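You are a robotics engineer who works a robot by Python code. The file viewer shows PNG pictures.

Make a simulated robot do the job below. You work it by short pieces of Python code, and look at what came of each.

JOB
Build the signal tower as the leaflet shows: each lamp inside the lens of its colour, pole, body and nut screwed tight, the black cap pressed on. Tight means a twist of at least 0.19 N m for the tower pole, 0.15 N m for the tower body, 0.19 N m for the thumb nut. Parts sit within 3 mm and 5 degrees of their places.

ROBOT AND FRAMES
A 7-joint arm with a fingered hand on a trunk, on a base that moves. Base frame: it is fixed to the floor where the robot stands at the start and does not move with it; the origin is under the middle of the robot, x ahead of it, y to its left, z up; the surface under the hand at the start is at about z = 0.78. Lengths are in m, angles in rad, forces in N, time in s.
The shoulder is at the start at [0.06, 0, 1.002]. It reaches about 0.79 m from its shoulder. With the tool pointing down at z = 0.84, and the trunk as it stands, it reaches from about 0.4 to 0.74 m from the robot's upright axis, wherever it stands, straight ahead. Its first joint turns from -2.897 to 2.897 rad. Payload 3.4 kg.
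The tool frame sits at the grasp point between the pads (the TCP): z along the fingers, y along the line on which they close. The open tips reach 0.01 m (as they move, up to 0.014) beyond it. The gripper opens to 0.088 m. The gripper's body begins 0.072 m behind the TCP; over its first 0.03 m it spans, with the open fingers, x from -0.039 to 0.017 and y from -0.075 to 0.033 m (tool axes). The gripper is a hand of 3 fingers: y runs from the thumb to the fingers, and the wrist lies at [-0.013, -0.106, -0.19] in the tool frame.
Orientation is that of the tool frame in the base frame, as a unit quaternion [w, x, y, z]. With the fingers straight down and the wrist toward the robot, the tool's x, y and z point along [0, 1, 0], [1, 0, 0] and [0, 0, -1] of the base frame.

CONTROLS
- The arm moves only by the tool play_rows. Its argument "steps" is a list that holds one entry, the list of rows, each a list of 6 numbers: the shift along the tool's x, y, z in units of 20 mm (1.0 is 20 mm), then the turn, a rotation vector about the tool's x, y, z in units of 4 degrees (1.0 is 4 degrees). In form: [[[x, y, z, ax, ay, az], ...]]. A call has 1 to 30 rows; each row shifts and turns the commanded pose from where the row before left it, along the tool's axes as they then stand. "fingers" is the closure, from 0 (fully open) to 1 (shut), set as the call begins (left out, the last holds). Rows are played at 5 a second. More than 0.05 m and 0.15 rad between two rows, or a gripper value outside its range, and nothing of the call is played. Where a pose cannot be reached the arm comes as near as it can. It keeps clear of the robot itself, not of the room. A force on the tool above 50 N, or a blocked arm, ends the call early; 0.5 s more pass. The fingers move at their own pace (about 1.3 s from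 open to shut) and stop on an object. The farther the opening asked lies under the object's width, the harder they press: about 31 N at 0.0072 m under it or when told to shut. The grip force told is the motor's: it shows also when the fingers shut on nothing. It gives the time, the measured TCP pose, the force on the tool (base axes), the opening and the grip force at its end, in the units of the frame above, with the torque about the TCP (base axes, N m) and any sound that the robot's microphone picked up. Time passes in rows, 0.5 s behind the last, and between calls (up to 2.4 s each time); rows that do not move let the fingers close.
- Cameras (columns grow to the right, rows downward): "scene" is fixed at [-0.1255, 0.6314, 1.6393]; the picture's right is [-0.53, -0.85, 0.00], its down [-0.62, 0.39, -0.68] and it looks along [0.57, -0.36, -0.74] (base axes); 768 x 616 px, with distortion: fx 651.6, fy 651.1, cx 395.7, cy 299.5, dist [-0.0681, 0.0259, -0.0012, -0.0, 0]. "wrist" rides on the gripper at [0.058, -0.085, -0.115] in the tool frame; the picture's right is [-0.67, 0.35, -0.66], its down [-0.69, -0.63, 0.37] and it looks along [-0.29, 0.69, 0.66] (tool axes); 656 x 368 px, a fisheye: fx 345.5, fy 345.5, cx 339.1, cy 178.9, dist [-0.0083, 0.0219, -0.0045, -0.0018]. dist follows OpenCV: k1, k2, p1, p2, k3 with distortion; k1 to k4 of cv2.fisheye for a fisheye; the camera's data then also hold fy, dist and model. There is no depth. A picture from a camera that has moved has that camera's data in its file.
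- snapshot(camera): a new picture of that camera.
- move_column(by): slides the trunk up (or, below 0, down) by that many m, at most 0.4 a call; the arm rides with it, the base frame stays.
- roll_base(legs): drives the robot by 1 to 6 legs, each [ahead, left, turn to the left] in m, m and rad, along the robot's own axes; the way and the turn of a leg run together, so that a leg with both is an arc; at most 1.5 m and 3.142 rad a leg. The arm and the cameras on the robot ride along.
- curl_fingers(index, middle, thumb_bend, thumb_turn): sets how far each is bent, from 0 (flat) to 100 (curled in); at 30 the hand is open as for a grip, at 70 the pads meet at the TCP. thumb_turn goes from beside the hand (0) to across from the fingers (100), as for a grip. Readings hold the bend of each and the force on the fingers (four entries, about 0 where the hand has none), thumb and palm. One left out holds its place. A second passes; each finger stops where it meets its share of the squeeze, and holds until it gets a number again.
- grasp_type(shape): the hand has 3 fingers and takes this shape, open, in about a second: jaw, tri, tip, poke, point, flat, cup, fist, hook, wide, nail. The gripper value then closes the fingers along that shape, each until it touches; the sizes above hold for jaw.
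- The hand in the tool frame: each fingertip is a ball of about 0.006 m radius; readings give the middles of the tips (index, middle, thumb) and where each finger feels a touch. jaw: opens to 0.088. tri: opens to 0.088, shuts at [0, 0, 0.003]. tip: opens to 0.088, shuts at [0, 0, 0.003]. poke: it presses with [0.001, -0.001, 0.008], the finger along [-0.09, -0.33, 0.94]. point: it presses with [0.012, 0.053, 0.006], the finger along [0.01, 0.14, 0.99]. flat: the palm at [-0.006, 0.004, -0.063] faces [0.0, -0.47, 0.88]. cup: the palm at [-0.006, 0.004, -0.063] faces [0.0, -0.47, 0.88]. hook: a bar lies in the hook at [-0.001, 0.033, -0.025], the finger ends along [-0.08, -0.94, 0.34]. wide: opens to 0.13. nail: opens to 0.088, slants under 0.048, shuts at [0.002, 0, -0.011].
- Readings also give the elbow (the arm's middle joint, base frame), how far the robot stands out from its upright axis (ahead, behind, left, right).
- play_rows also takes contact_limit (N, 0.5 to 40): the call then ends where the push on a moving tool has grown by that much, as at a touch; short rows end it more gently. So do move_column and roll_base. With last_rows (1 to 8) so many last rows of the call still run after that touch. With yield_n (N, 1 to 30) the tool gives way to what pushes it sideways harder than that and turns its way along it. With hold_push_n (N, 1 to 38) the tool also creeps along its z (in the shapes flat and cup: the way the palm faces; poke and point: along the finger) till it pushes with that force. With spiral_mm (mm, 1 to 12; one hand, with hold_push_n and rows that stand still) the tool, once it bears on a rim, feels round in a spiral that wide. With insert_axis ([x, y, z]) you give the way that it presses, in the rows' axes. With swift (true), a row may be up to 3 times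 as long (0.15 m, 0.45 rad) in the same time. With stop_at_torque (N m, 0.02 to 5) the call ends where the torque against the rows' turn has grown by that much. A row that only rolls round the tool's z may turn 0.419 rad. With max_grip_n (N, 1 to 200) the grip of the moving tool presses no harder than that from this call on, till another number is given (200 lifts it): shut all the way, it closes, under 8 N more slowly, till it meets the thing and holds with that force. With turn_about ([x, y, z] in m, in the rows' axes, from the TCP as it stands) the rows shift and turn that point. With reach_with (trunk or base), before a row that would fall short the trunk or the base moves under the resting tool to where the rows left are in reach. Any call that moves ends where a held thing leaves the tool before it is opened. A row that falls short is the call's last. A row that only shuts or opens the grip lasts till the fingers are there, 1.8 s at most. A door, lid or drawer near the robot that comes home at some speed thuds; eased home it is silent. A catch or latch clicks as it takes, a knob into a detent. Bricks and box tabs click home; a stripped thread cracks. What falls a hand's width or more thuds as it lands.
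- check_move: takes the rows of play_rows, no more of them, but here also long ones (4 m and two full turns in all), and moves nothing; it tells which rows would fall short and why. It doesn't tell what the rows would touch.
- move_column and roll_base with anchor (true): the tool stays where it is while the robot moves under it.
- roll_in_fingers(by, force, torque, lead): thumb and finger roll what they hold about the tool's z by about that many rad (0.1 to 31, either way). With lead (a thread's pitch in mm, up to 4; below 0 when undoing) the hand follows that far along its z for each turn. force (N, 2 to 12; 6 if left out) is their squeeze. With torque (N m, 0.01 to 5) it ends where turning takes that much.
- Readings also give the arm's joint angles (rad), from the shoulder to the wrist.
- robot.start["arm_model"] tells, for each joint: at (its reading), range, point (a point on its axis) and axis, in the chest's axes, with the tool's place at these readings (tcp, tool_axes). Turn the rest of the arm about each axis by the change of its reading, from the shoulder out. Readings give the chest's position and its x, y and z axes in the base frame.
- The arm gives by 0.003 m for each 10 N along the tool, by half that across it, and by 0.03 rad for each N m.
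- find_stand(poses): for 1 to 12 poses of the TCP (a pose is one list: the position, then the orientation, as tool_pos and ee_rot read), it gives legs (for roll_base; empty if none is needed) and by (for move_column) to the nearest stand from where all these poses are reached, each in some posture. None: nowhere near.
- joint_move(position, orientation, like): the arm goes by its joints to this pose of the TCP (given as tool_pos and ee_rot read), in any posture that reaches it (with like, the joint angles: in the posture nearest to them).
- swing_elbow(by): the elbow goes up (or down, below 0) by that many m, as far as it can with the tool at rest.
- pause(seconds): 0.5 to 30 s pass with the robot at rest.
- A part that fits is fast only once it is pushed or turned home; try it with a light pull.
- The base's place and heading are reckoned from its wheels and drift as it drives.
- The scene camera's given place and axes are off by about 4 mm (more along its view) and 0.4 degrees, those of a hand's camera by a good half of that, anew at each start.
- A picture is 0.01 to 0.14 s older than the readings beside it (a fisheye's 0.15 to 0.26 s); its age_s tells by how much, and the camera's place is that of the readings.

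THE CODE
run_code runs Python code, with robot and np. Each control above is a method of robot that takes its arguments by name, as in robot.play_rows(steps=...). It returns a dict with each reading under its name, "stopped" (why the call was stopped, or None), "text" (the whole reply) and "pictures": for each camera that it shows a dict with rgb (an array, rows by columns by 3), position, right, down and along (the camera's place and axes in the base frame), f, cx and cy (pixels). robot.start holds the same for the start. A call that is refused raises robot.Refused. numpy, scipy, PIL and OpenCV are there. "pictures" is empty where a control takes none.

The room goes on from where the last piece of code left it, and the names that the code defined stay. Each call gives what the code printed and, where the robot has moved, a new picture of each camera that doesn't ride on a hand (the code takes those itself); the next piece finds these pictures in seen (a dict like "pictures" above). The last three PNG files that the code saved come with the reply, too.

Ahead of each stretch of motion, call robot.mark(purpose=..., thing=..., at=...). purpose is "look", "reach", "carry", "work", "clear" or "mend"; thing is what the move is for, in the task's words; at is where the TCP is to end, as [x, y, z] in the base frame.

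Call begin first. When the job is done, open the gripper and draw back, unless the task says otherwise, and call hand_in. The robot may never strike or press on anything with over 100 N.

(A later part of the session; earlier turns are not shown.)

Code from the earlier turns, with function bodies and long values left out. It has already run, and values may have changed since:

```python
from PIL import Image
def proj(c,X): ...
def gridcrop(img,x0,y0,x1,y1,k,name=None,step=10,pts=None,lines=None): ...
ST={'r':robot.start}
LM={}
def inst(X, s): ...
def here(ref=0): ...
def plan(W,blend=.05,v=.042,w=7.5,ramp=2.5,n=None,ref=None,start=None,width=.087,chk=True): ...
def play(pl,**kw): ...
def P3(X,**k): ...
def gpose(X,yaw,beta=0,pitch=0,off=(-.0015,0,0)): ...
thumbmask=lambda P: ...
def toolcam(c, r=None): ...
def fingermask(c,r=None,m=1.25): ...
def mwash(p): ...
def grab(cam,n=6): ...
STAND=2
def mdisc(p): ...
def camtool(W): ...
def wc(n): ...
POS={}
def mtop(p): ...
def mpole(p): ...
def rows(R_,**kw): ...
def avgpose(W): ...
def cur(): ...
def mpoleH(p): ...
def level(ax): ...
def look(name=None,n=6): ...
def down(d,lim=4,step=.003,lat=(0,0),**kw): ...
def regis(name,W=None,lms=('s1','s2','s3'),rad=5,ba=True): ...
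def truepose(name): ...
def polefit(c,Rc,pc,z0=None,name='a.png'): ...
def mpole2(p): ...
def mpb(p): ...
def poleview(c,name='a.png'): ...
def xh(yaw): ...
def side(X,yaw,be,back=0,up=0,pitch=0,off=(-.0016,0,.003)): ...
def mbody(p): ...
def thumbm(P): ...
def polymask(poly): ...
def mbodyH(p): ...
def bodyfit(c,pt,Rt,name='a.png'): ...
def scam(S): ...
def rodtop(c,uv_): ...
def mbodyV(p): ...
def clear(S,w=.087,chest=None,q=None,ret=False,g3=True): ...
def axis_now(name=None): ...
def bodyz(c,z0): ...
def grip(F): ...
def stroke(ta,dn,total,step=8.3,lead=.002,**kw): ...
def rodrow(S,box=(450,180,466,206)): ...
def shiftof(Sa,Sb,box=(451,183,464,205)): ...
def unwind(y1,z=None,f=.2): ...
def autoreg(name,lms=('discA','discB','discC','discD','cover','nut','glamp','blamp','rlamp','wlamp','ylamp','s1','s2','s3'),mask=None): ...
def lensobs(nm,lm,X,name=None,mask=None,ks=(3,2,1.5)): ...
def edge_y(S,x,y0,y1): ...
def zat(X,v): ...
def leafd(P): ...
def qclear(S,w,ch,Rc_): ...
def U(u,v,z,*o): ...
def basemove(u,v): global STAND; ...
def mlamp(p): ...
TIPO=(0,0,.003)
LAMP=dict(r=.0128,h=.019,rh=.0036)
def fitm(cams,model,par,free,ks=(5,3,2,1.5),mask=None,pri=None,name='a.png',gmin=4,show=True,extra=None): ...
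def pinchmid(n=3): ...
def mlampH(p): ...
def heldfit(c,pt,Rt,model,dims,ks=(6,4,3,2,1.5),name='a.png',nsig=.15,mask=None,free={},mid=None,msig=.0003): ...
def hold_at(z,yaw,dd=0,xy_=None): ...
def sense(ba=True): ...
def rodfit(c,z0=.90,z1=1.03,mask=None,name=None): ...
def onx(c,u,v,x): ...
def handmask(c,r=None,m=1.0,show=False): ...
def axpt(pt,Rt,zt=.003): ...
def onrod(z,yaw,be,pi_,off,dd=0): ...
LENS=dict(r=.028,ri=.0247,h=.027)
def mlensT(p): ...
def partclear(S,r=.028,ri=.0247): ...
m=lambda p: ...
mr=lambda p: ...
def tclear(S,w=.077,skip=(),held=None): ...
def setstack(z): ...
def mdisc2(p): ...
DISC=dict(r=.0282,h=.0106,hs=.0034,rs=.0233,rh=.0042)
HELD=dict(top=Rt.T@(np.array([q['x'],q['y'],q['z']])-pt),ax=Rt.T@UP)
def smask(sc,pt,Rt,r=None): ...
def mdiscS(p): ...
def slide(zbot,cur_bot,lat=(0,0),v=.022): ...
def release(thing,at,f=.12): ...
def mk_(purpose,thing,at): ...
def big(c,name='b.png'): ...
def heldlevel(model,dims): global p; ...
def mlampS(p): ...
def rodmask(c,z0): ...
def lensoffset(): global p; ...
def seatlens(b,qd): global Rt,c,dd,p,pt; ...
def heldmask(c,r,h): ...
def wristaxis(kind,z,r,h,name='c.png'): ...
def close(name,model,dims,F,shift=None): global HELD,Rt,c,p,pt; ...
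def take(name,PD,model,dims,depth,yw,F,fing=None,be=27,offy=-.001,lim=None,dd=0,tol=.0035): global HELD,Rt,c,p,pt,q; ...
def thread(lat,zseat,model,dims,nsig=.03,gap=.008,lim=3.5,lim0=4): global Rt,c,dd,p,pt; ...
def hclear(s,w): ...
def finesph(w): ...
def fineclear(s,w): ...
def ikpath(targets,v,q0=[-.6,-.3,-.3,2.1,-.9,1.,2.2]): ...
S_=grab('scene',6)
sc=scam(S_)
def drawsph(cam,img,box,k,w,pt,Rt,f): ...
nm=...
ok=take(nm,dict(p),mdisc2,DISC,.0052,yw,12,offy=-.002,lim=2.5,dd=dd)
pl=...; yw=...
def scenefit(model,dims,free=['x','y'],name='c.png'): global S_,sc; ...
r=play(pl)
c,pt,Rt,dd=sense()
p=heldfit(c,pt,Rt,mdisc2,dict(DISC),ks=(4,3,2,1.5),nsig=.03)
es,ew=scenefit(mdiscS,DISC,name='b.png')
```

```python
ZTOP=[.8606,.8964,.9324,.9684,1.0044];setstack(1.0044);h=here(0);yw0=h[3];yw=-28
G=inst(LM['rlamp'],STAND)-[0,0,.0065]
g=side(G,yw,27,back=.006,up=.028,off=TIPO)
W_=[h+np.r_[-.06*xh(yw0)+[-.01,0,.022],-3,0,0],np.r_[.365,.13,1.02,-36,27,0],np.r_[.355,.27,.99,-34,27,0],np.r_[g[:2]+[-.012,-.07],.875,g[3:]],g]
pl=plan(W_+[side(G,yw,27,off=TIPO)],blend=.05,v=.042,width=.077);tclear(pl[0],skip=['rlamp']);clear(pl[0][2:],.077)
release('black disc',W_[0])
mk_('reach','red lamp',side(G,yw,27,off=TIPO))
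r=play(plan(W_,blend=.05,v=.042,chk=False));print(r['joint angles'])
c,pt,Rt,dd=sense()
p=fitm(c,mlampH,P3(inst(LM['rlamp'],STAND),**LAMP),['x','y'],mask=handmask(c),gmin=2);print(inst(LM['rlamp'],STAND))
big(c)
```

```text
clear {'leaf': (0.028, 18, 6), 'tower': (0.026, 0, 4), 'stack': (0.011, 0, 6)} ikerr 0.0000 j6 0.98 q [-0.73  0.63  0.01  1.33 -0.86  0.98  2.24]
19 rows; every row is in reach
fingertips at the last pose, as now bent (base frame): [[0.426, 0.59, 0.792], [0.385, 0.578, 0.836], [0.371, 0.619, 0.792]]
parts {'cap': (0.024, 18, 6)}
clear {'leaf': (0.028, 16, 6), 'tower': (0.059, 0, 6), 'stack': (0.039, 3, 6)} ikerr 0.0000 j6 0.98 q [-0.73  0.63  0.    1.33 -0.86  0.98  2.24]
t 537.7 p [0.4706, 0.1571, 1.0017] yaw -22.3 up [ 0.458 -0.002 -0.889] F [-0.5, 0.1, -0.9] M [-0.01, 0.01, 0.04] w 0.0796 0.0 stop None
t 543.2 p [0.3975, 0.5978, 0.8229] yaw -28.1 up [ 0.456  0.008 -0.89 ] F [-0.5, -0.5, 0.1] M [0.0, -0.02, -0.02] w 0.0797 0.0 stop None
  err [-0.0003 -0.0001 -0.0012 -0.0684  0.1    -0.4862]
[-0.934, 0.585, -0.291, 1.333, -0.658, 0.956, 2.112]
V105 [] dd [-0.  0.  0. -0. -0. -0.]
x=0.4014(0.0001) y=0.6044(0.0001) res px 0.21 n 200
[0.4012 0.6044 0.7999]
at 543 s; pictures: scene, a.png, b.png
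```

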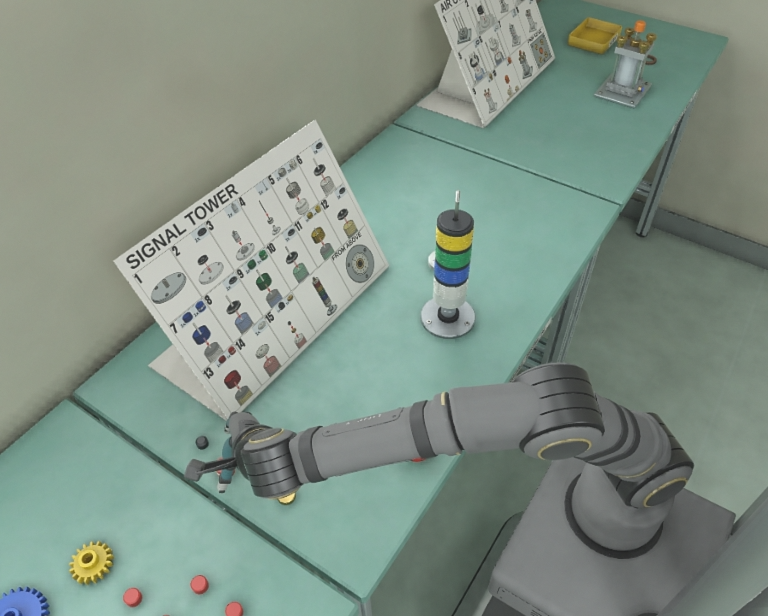

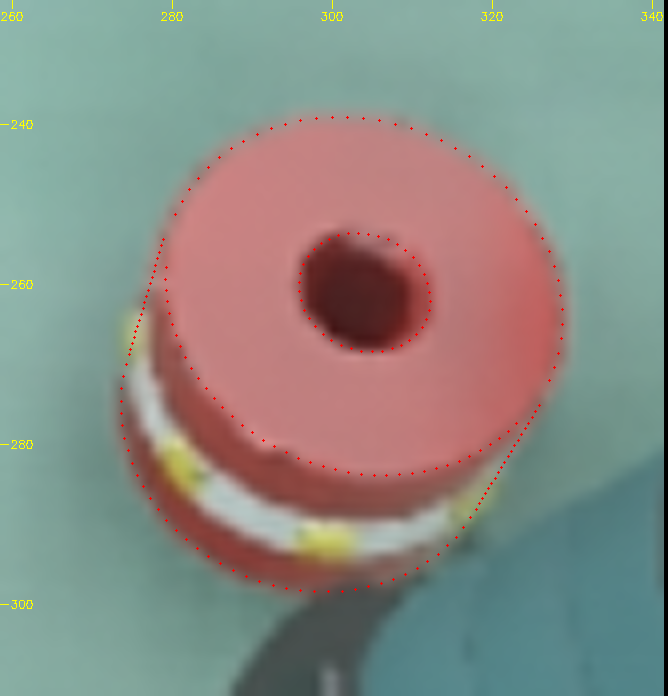

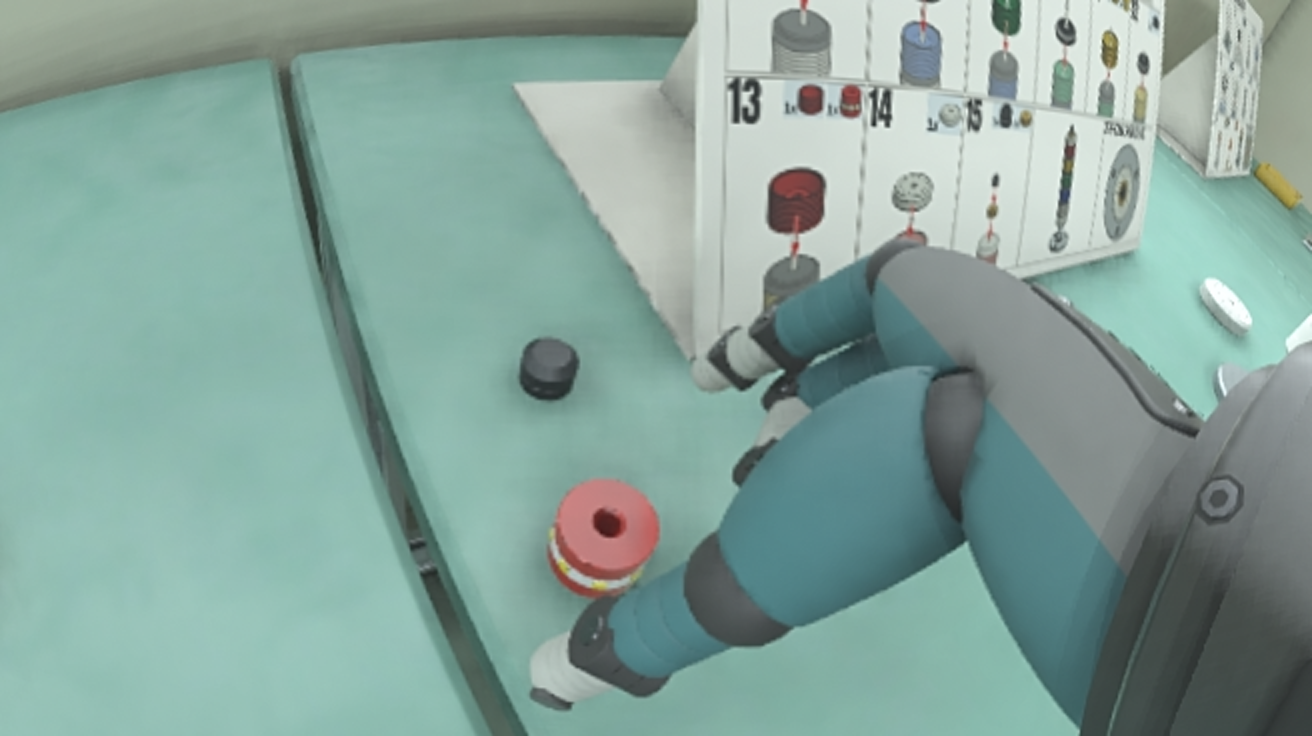

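```python
nmh=ST['nm']
ok=take('rlamp',dict(p),mlampH,LAMP,.0065,yw,8,fing=.47,dd=dd)
if ok:
    heldlevel(mlampH,LAMP)
    yw=-22
    a=hold_at(1.067,yw);h=here(0)
    W_=[h+[-.008,-.006,.06,0,0,0],np.r_[a[:2]+(h[:2]-a[:2])*.3+[-.02,0],a[2]+.014,a[3:]],a+[0,0,.02,0,0,0],a]
    pl=plan(W_,blend=[.04,.06,.02],v=.04,ramp=3,width=.03);partclear(pl[0],.013,.004);tclear(pl[0],.03,held=.013)
ims=[]
for n_ in ('V101',nmh,ST['nm']):
    c_=wc(n_);u_=proj(c_,inst(POS['cap'],STAND)-[0,0,.005])[0].astype(int);g_=np.clip(c_['rgb'].astype(float)*1.8,0,255).astype(np.uint8);ims.append(gridcrop(g_,u_[0]-26,u_[1]-26,u_[0]+26,u_[1]+26,10,None,step=10))
Image.fromarray(np.hstack(ims)).save('c.png')
```

```text
t 544.8 p [0.4009, 0.6026, 0.7966] yaw -27.9 up [ 0.455 -0.001 -0.891] F [-0.1, -0.1, 0.6] M [0.03, 0.01, -0.01] w 0.0451 0.1 stop None
  err [-0.0007 -0.0001  0.0005  0.0652  0.0428  0.068 ]
V106 [] dd [-0.  0.  0.  0. -0. -0.]
x=0.4012(0.0001) y=0.6046(0.0001) res px 0.22 n 192
in tool [ 0.0006 -0.0012  0.0035] lat 0.0005 dz -0.0003
t 547.1 p [0.4008, 0.6025, 0.7967] yaw -27.9 up [ 0.455 -0.001 -0.891] F [0.0, 1.4, 0.4] M [0.04, 0.01, -0.01] w 0.0182 8.1 stop None
   [[-0.0006, 0.0151, 0.0042], [-0.0072, -0.0032, -0.0461], [-0.0004, -0.0185, 0.0024]] [8.0, 0.0, 0.0, 0.0, 8.0, 0.0] [[0.0004, 0.0115, 0.0042], None, [0.0008, -0.0146, 0.0025]]
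V107 [] dd [-0.  0.  0.  0. -0. -0.]
x=0.4008(0.0002) y=0.6053(0.0001) z=0.7995(0.0004) nx=-0.0053(0.0150) ny=0.0354(0.0100) res px 0.21 n 155
top [ 0.0038 -0.0018 -0.0015] bot [-0.0053 -0.0014  0.0151] level [28.7  1.2] mid [ 0.0006 -0.0016  0.0033] bottom world [0.4009 0.6047 0.7805]
x=0.4008(0.0002) y=0.6053(0.0001) z=0.7995(0.0003) res px 0.23 n 151
{'top': array([ 0.0038, -0.0018, -0.0016]), 'ax': array([ 0.4544, -0.0003, -0.8908]), 'h': 0.019, 'bot': array([-0.0049, -0.0018,  0.0154])}
clear {'leaf': (0.053, 0, 6), 'tower': (0.021, 17, 9), 'stack': (0.057, 17, 9)} ikerr 0.0000 j6 0.95 q [ 0.32 -0.2  -0.15  1.44  0.13  1.13  0.49]
18 rows; every row is in reach
fingertips at the last pose, as now bent (base frame): [[0.489, 0.154, 1.079], [0.462, 0.133, 1.12], [0.458, 0.165, 1.08]]
part-rod clearance 0.0100 at row 16
parts {'cap': (0.034, 0, 6)}
at 547 s; pictures: scene, a.png, b.png, c.png
```

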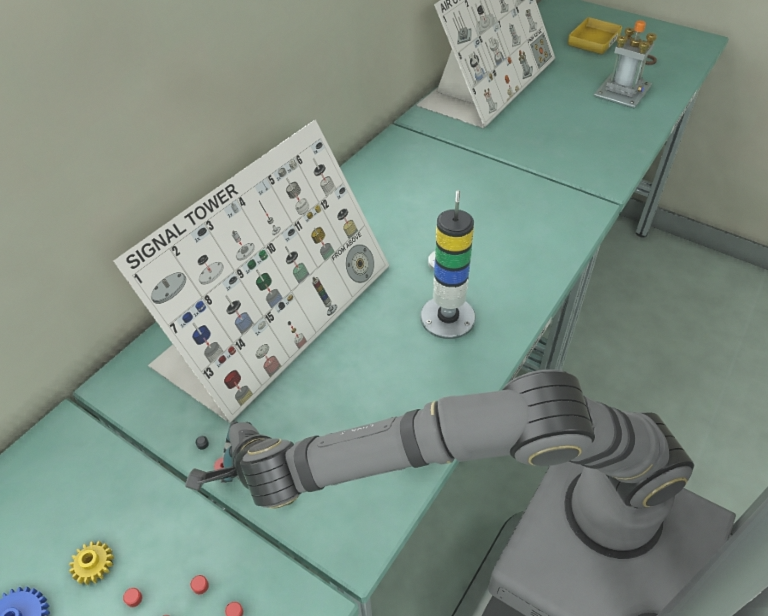

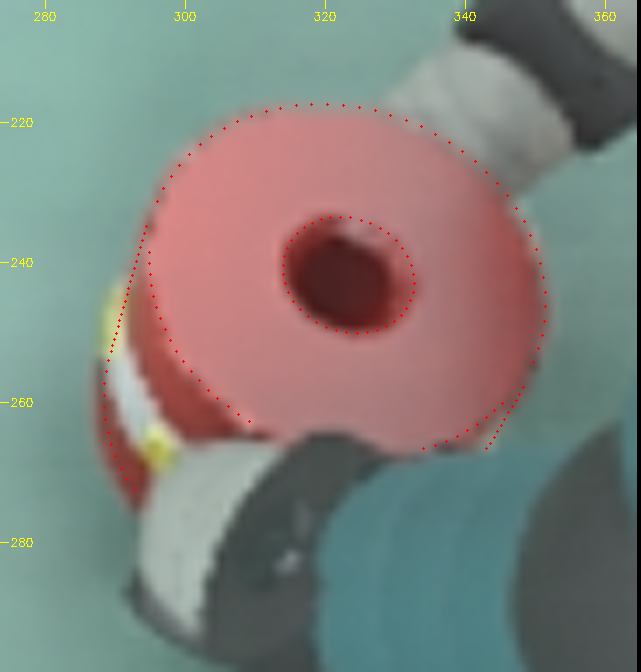

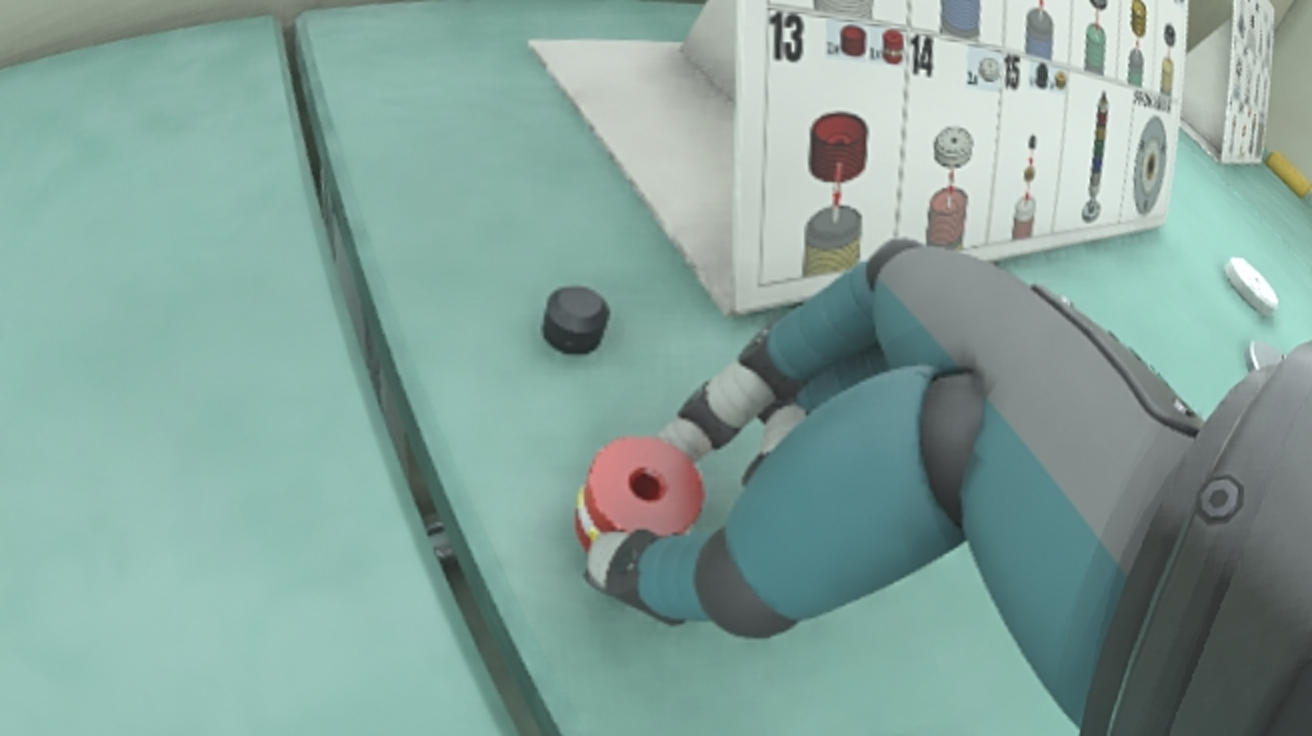

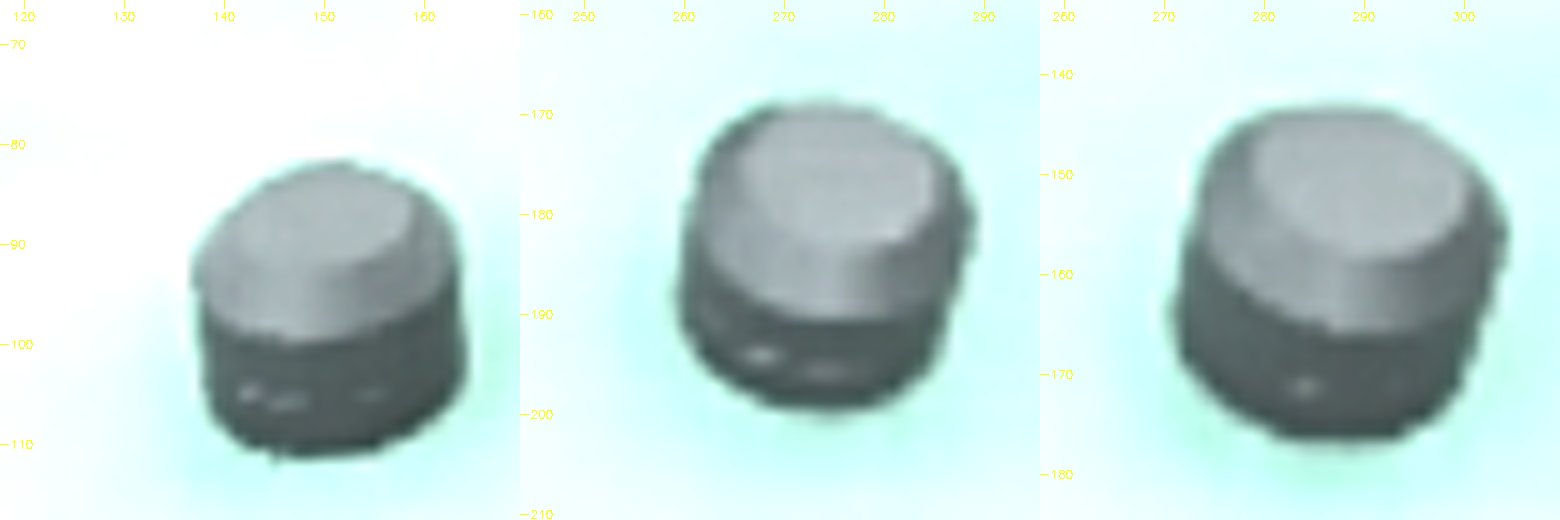

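```python
CAPPICS=['V101',nmh,ST['nm']]
mk_('carry','red lamp',hold_at(ZTOP[-1],yw))
r=play(pl);print(r['joint angles'])
c,pt,Rt,dd=sense()
p=heldfit(c,pt,Rt,mlampH,dict(LAMP),nsig=.02)
es,ew=scenefit(mlampS,LAMP,name='b.png');print(es,ew)
e=wristaxis('disc',ZTOP[-1],.013,.019)
```

```text
t 552.0 p [0.475, 0.1579, 1.0838] yaw -22.1 up [ 0.452 -0.006 -0.892] F [0.6, 0.2, 0.8] M [-0.02, -0.02, 0.02] w 0.0182 7.7 stop None
  err [ 0.0032  0.0008  0.0009 -0.0529 -0.1779  0.3041]
[-0.754, -0.361, -0.869, 1.426, -0.354, 1.168, 0.789]
V108 ['s1'] dd [ 0.0001  0.0002  0.      0.0062  0.0383 -0.0047]
x=0.4746(0.0002) y=0.1614(0.0001) z=1.0871(0.0003) nx=0.0191(0.0102) ny=0.0205(0.0096) res px 0.23 n 162
top [ 0.0048 -0.0018 -0.0017] bot [-0.0042 -0.0019  0.015 ] level [28.4 -0.3] mid [ 0.0008 -0.0017  0.0034] bottom world [0.4742 0.161  1.0681]
x=0.4724(0.0004) y=0.1615(0.0003) res px 0.21 n 63
offset scene lat 0.0016 along 0.0002 | wrist lat 0.0024 along 0.0020 z 1.0681
[0.0011 0.0012] [0.003  0.0007]
x=0.4707(0.0002) y=0.1620(0.0002) res px 0.27 n 32
held - tower (wrist) [ 0.0035 -0.0009]
at 552 s; pictures: scene, a.png, b.png, c.png
```

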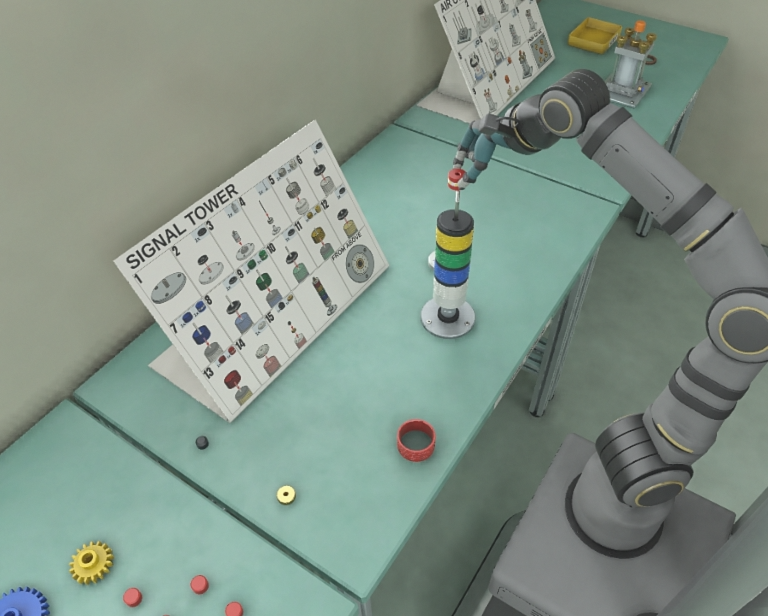

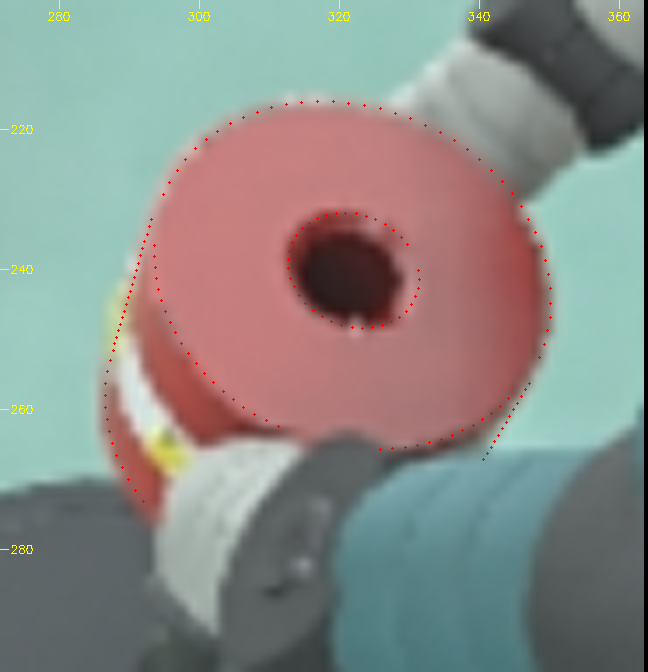

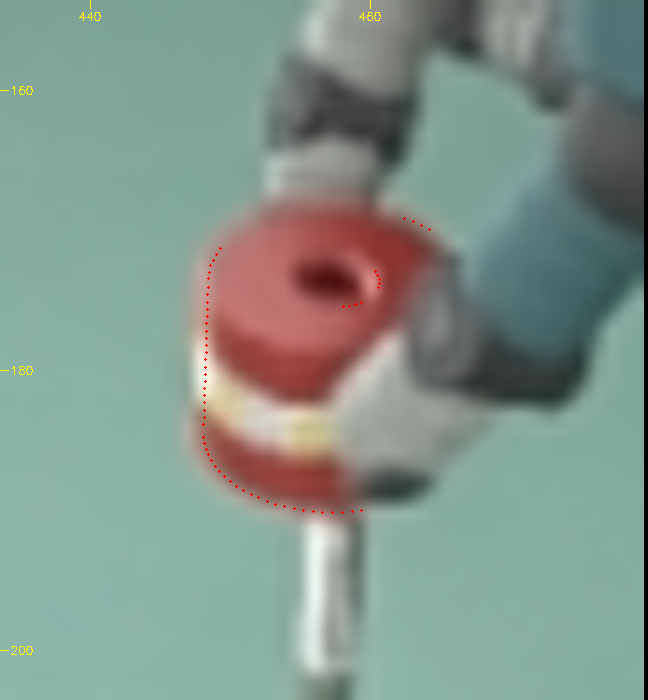

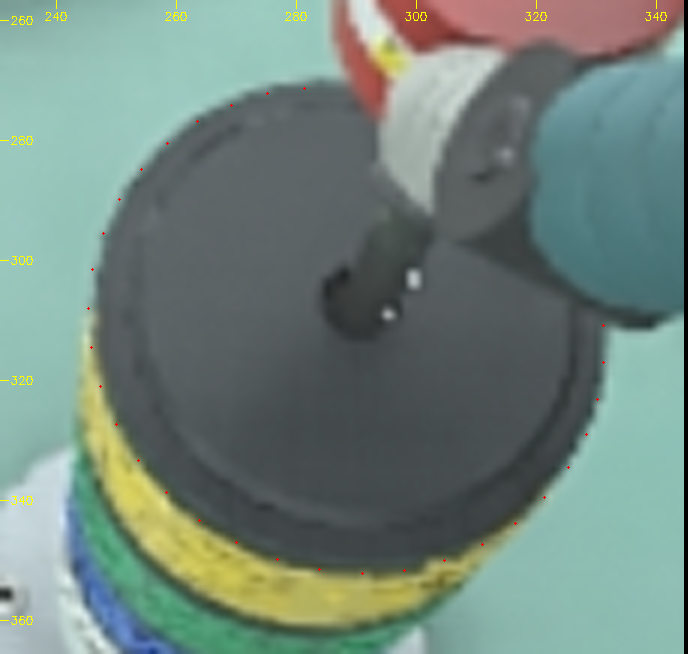

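```python
thread((-.0025,-.0008),ZTOP[-1],mlampH,LAMP)
```

```text
t 554.6 p [0.4719, 0.1564, 1.0576] yaw -21.9 up [ 0.456 -0.004 -0.89 ] F [-0.7, 0.0, 0.1] M [-0.01, -0.02, 0.02] w 0.019 8.3 stop None
  err [-0.0006 -0.0006 -0.0007  0.0882  0.2032 -0.0259]
sank 0.02579993750698928
t 555.8 p [0.4709, 0.1558, 1.0279] yaw -21.9 up [ 0.456 -0.004 -0.89 ] F [-0.7, -0.7, -0.6] M [0.01, 0.05, 0.0] w 0.0189 8.0 stop None
  err [-0.001  -0.0006  0.0002  0.      0.      0.    ]
t 557.6 p [0.4721, 0.1571, 1.0198] yaw -21.9 up [ 0.454 -0.005 -0.891] F [-1.1, -0.3, 1.8] M [0.01, 0.01, 0.0] w 0.0198 8.0 stop stopped in row 6: the force on the tool changed by as much as was asked; the commanded pose now lies on the row's line, as far along as the tool got
  err [ 0.0012  0.0013  0.0051  0.0148 -0.0923  0.0624]
bottom by travel 1.0045 seat 1.0044 [-0.67, -0.473, -0.796, 1.723, -0.454, 0.986, 0.871]
V109 ['s1'] dd [-0.0001  0.     -0.      0.0011  0.0013  0.0084]
x=0.4720(0.0002) y=0.1606(0.0001) z=1.0234(0.0004) nx=-0.0056(0.0140) ny=0.0500(0.0098) res px 0.24 n 130
top [ 0.0051 -0.0021 -0.002 ] bot [-0.0043 -0.0016  0.0145] level [29.5  1.6] mid [ 0.0011 -0.0017  0.0036] bottom world [0.4721 0.1596 1.0045]
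at 558 s; pictures: scene, a.png, b.png, c.png
```

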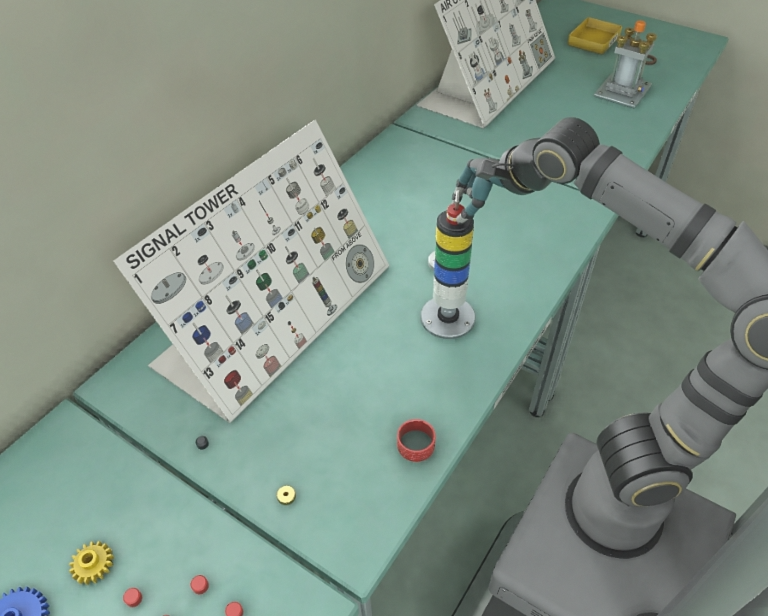

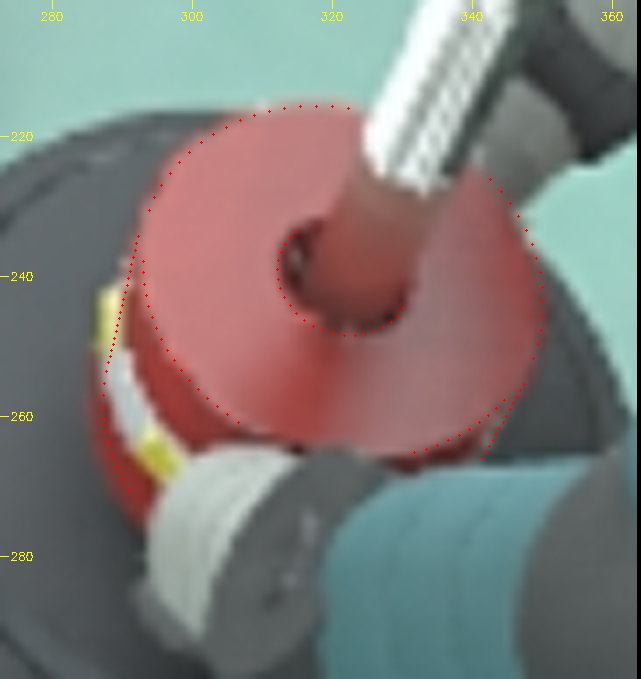

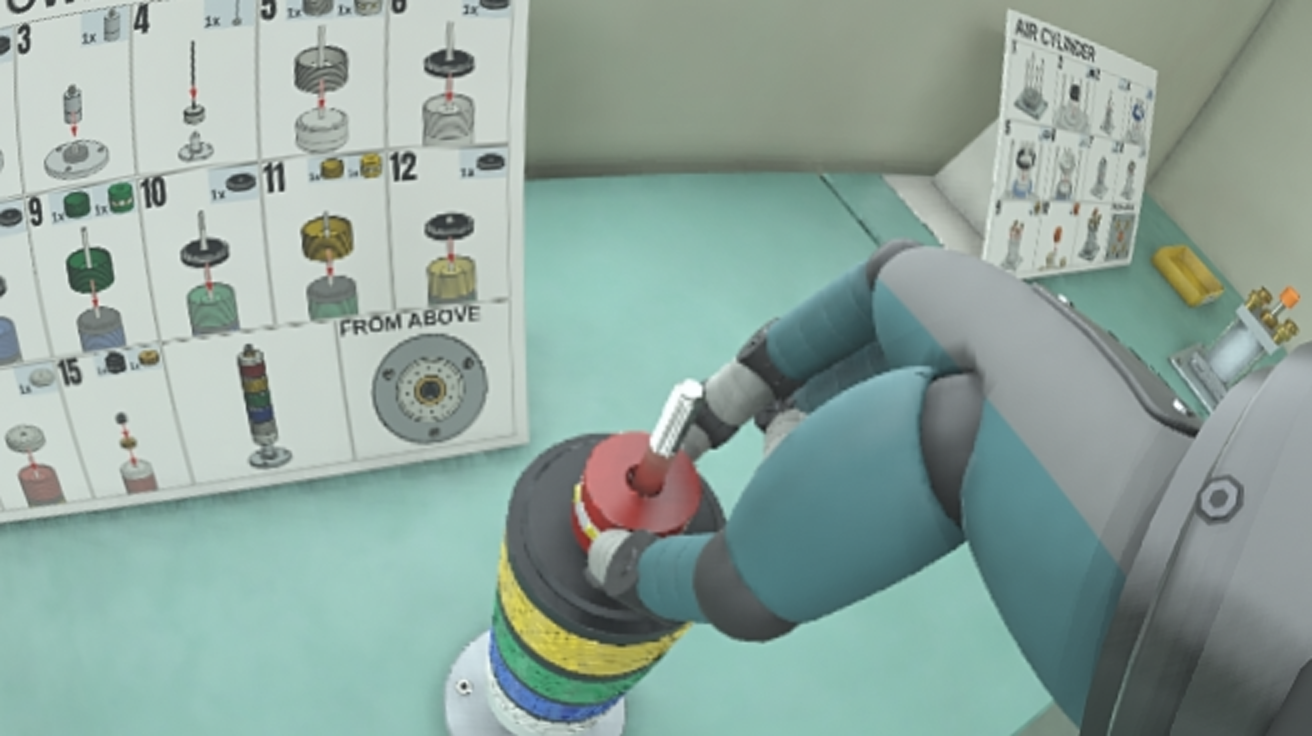

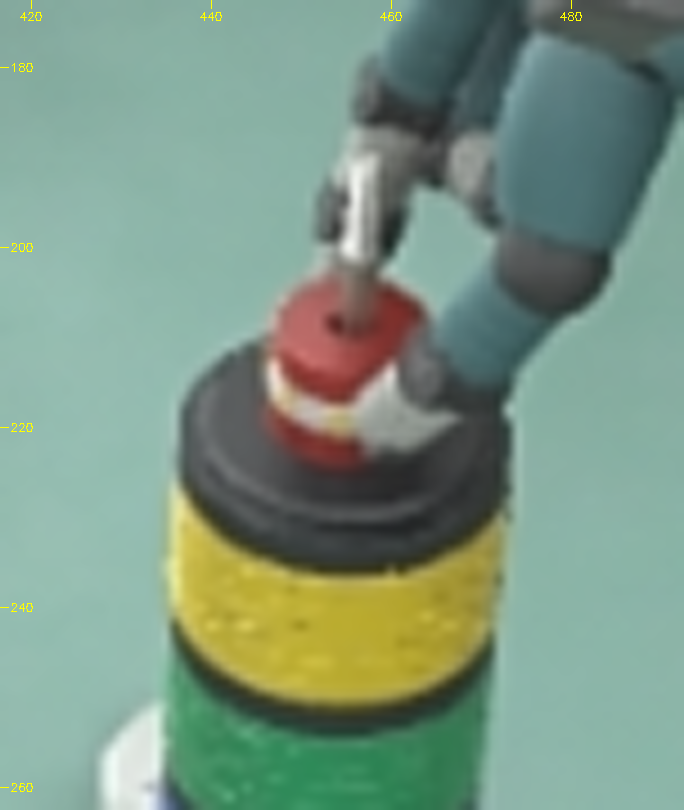

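```python
setstack(1.008);h=here(0);yw0=h[3]
for yw in(-30,-38):
    G=inst(POS['rlens'],STAND)-[0,0,.0065]
    g=side(G,yw,27,back=.008,up=.03,off=TIPO)
    W_=[h+np.r_[-.055*xh(yw0)+[-.012,0,.014],-3,0,0],np.r_[.365,.14,1.02,-33,27,0],np.r_[.315,.30,.92,yw,27,0],g]
    print(yw);pl=plan(W_+[side(G,yw,27,off=TIPO)],blend=.05,v=.04,width=.077);tclear(pl[0],skip=['rlens']);clear(pl[0][2:],.077)
```

```text
-30
clear {'tower': (0.029, 0, 4), 'stack': (0.017, 0, 6)} ikerr 0.0000 j6 0.80 q [-0.38 -0.45  0.34  2.56 -0.8   0.81  2.33]
14 rows; every row is in reach
fingertips at the last pose, as now bent (base frame): [[0.298, 0.34, 0.801], [0.27, 0.322, 0.844], [0.271, 0.356, 0.802]]
parts {}
clear {'tower': (0.053, 0, 6), 'stack': (0.038, 0, 6)} ikerr 0.0000 j6 0.84 q [-0.48 -0.44  0.25  2.56 -0.84  0.84  2.37]
-38
clear {'tower': (0.029, 0, 4), 'stack': (0.017, 0, 6)} ikerr 0.0000 j6 0.96 q [-0.5  -0.36  0.28  2.5  -0.83  0.96  2.51]
14 rows; every row is in reach
fingertips at the last pose, as now bent (base frame): [[0.297, 0.339, 0.801], [0.266, 0.325, 0.845], [0.272, 0.359, 0.803]]
parts {}
clear {'tower': (0.053, 0, 6), 'stack': (0.038, 0, 6)} ikerr 0.0000 j6 0.98 q [-0.58 -0.35  0.21  2.5  -0.86  0.98  2.53]
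at 558 s; pictures: scene
```

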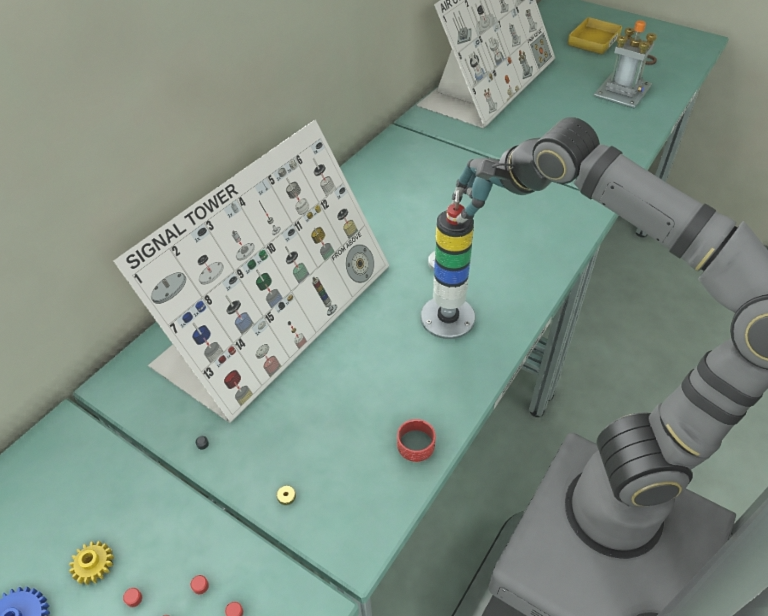

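```python
yw=-41
g=side(G,yw,27,back=.008,up=.03,off=TIPO)
W_=[h+np.r_[-.055*xh(yw0)+[-.012,0,.014],-3,0,0],np.r_[.365,.14,1.02,-33,27,0],np.r_[.315,.30,.92,yw,27,0],g]
pl=plan(W_+[side(G,yw,27,off=TIPO)],blend=.05,v=.04,width=.077)
release('red lamp',W_[0])
mk_('reach','red lens',side(G,yw,27,off=TIPO))
r=play(plan(W_,blend=.05,v=.04,chk=False));print(r['joint angles'])
c,pt,Rt,dd=sense()
p=fitm(c,mlensT,P3(inst(POS['rlens'],STAND),**LENS),['x','y','z'],mask=handmask(c),gmin=2,ks=(8,5,3,2,1.5));print(inst(POS['rlens'],STAND))
big(c)
```

```text
clear {'tower': (0.029, 0, 4), 'stack': (0.017, 0, 6)} ikerr 0.0000 j6 0.98 q [-0.53 -0.33  0.26  2.47 -0.84  1.01  2.57]
14 rows; every row is in reach
fingertips at the last pose, as now bent (base frame): [[0.297, 0.338, 0.801], [0.265, 0.326, 0.844], [0.273, 0.359, 0.802]]
t 559.1 p [0.4721, 0.1571, 1.0198] yaw -22.0 up [ 0.454 -0.006 -0.891] F [-0.2, 0.2, -0.2] M [0.01, 0.04, -0.01] w 0.0794 0.1 stop None
t 562.9 p [0.2802, 0.3396, 0.8319] yaw -41.0 up [ 0.452  0.003 -0.892] F [0.2, -0.2, -0.2] M [0.0, 0.01, 0.01] w 0.0795 0.0 stop None
  err [-0.0014 -0.001  -0.0018  0.0301 -0.1397 -0.1802]
[-0.853, -0.414, -0.016, 2.449, -0.869, 1.168, 2.531]
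V110 [] dd [-0.  0.  0. -0. -0. -0.]
x=0.2886(0.0002) y=0.3486(0.0001) z=0.8074(0.0003) res px 0.15 n 136
[0.2877 0.3476 0.8075]
at 563 s; pictures: scene, a.png, b.png
```

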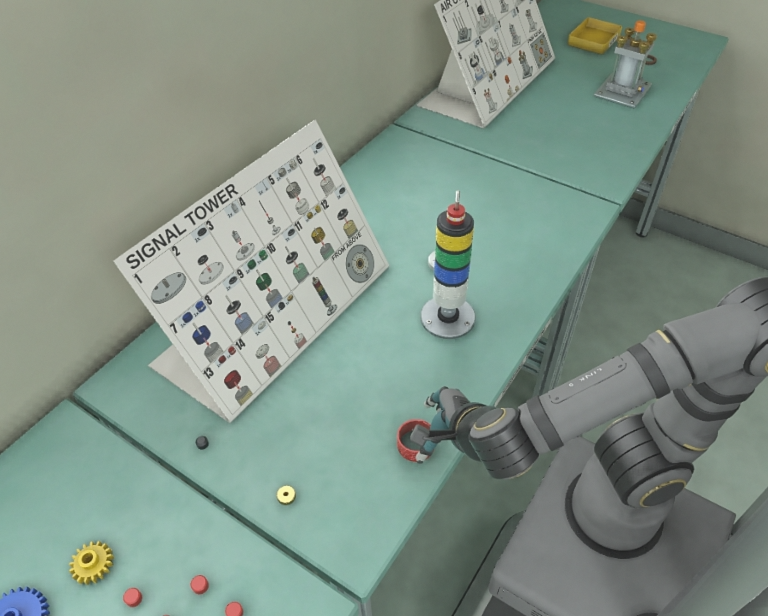

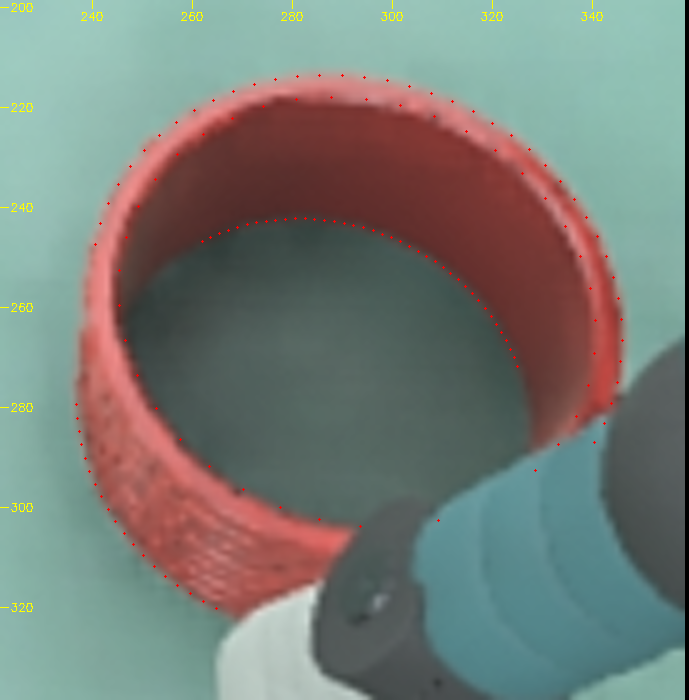

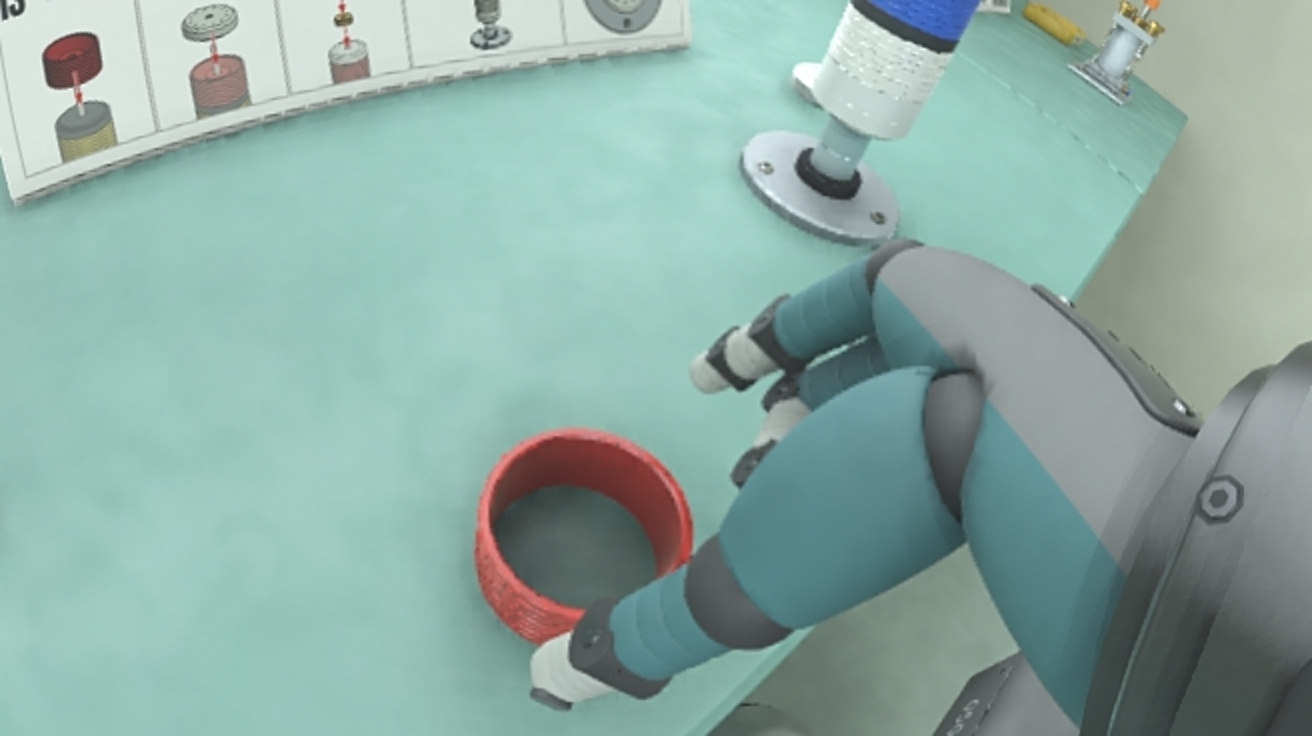

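```python
ok=take('rlens',dict(p),mlensT,LENS,.0065,yw,8,offy=-.002,dd=dd)
if ok:
    heldlevel(mlensT,LENS)
    yw=-8
    a=hold_at(1.09,yw);b=hold_at(ZTOP[-1]+.012,yw);h=here(0)
    W_=[h+[0.004,0,.06,0,0,0],np.r_[a[:2]+(h[:2]-a[:2])*.4,a[2]+.005,a[3:]+[-8,0,0]],a+[0,0,.006,0,0,0],b]
    pl=plan(W_,blend=[.04,.06,.03],v=.036,ramp=3,width=.056);partclear(pl[0]);tclear(pl[0],.056,held=.028)
```

```text
t 564.6 p [0.2889, 0.346, 0.8043] yaw -40.9 up [ 0.452  0.004 -0.892] F [0.8, 0.6, 0.5] M [0.01, 0.02, 0.01] w 0.0795 0.1 stop None
  err [-0.0003 -0.0002  0.0007  0.1315 -0.1509 -0.2043]
V111 ['s3'] dd [-0.0003 -0.0002 -0.0001 -0.0409 -0.0153  0.0158]
x=0.2902(0.0001) y=0.3470(0.0001) res px 0.20 n 117
in tool [-0.0001  0.0001  0.0036] lat -0.0000 dz -0.0007
t 566.6 p [0.2889, 0.3461, 0.8044] yaw -40.9 up [ 0.451  0.001 -0.893] F [1.2, 1.3, 0.7] M [-0.03, 0.0, 0.0] w 0.0515 8.2 stop None
   [[0.0001, 0.0314, 0.0033], [-0.0068, -0.003, -0.0433], [0.0005, -0.0322, 0.0027]] [6.8, 0.0, 0.0, 0.0, 6.8, 0.0] [[0.0, 0.028, 0.0036], None, [-0.0002, -0.0267, 0.003]]
V112 ['s3'] dd [-0.0002 -0.0002  0.0001 -0.0342 -0.0174 -0.0123]
x=0.2904(0.0002) y=0.3473(0.0001) z=0.8070(0.0003) nx=0.0065(0.0052) ny=0.0211(0.0047) res px 0.12 n 115
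top [ 0.003   0.0002 -0.0018] bot [-0.0097  0.0004  0.0221] level [28.   0.4] mid [-0.0001  0.0006  0.0033] bottom world [0.2902 0.3467 0.78  ]
x=0.2902(0.0002) y=0.3469(0.0001) z=0.8072(0.0003) res px 0.23 n 112
{'top': array([ 0.0027,  0.0003, -0.0021]), 'ax': array([ 0.4511,  0.0013, -0.8925]), 'h': 0.027, 'bot': array([-0.0095,  0.0003,  0.022 ])}
clear {'tower': (0.017, 16, 6), 'stack': (0.019, 17, 6)} ikerr 0.0000 j6 1.09 q [ 0.4  -0.19 -0.17  1.58  0.38  1.09  0.1 ]
18 rows; every row is in reach
fingertips at the last pose, as now bent (base frame): [[0.502, 0.155, 1.036], [0.464, 0.132, 1.075], [0.439, 0.164, 1.036]]
part-rod clearance 0.0213 at row 14
parts {}
at 567 s; pictures: scene, a.png, b.png
```

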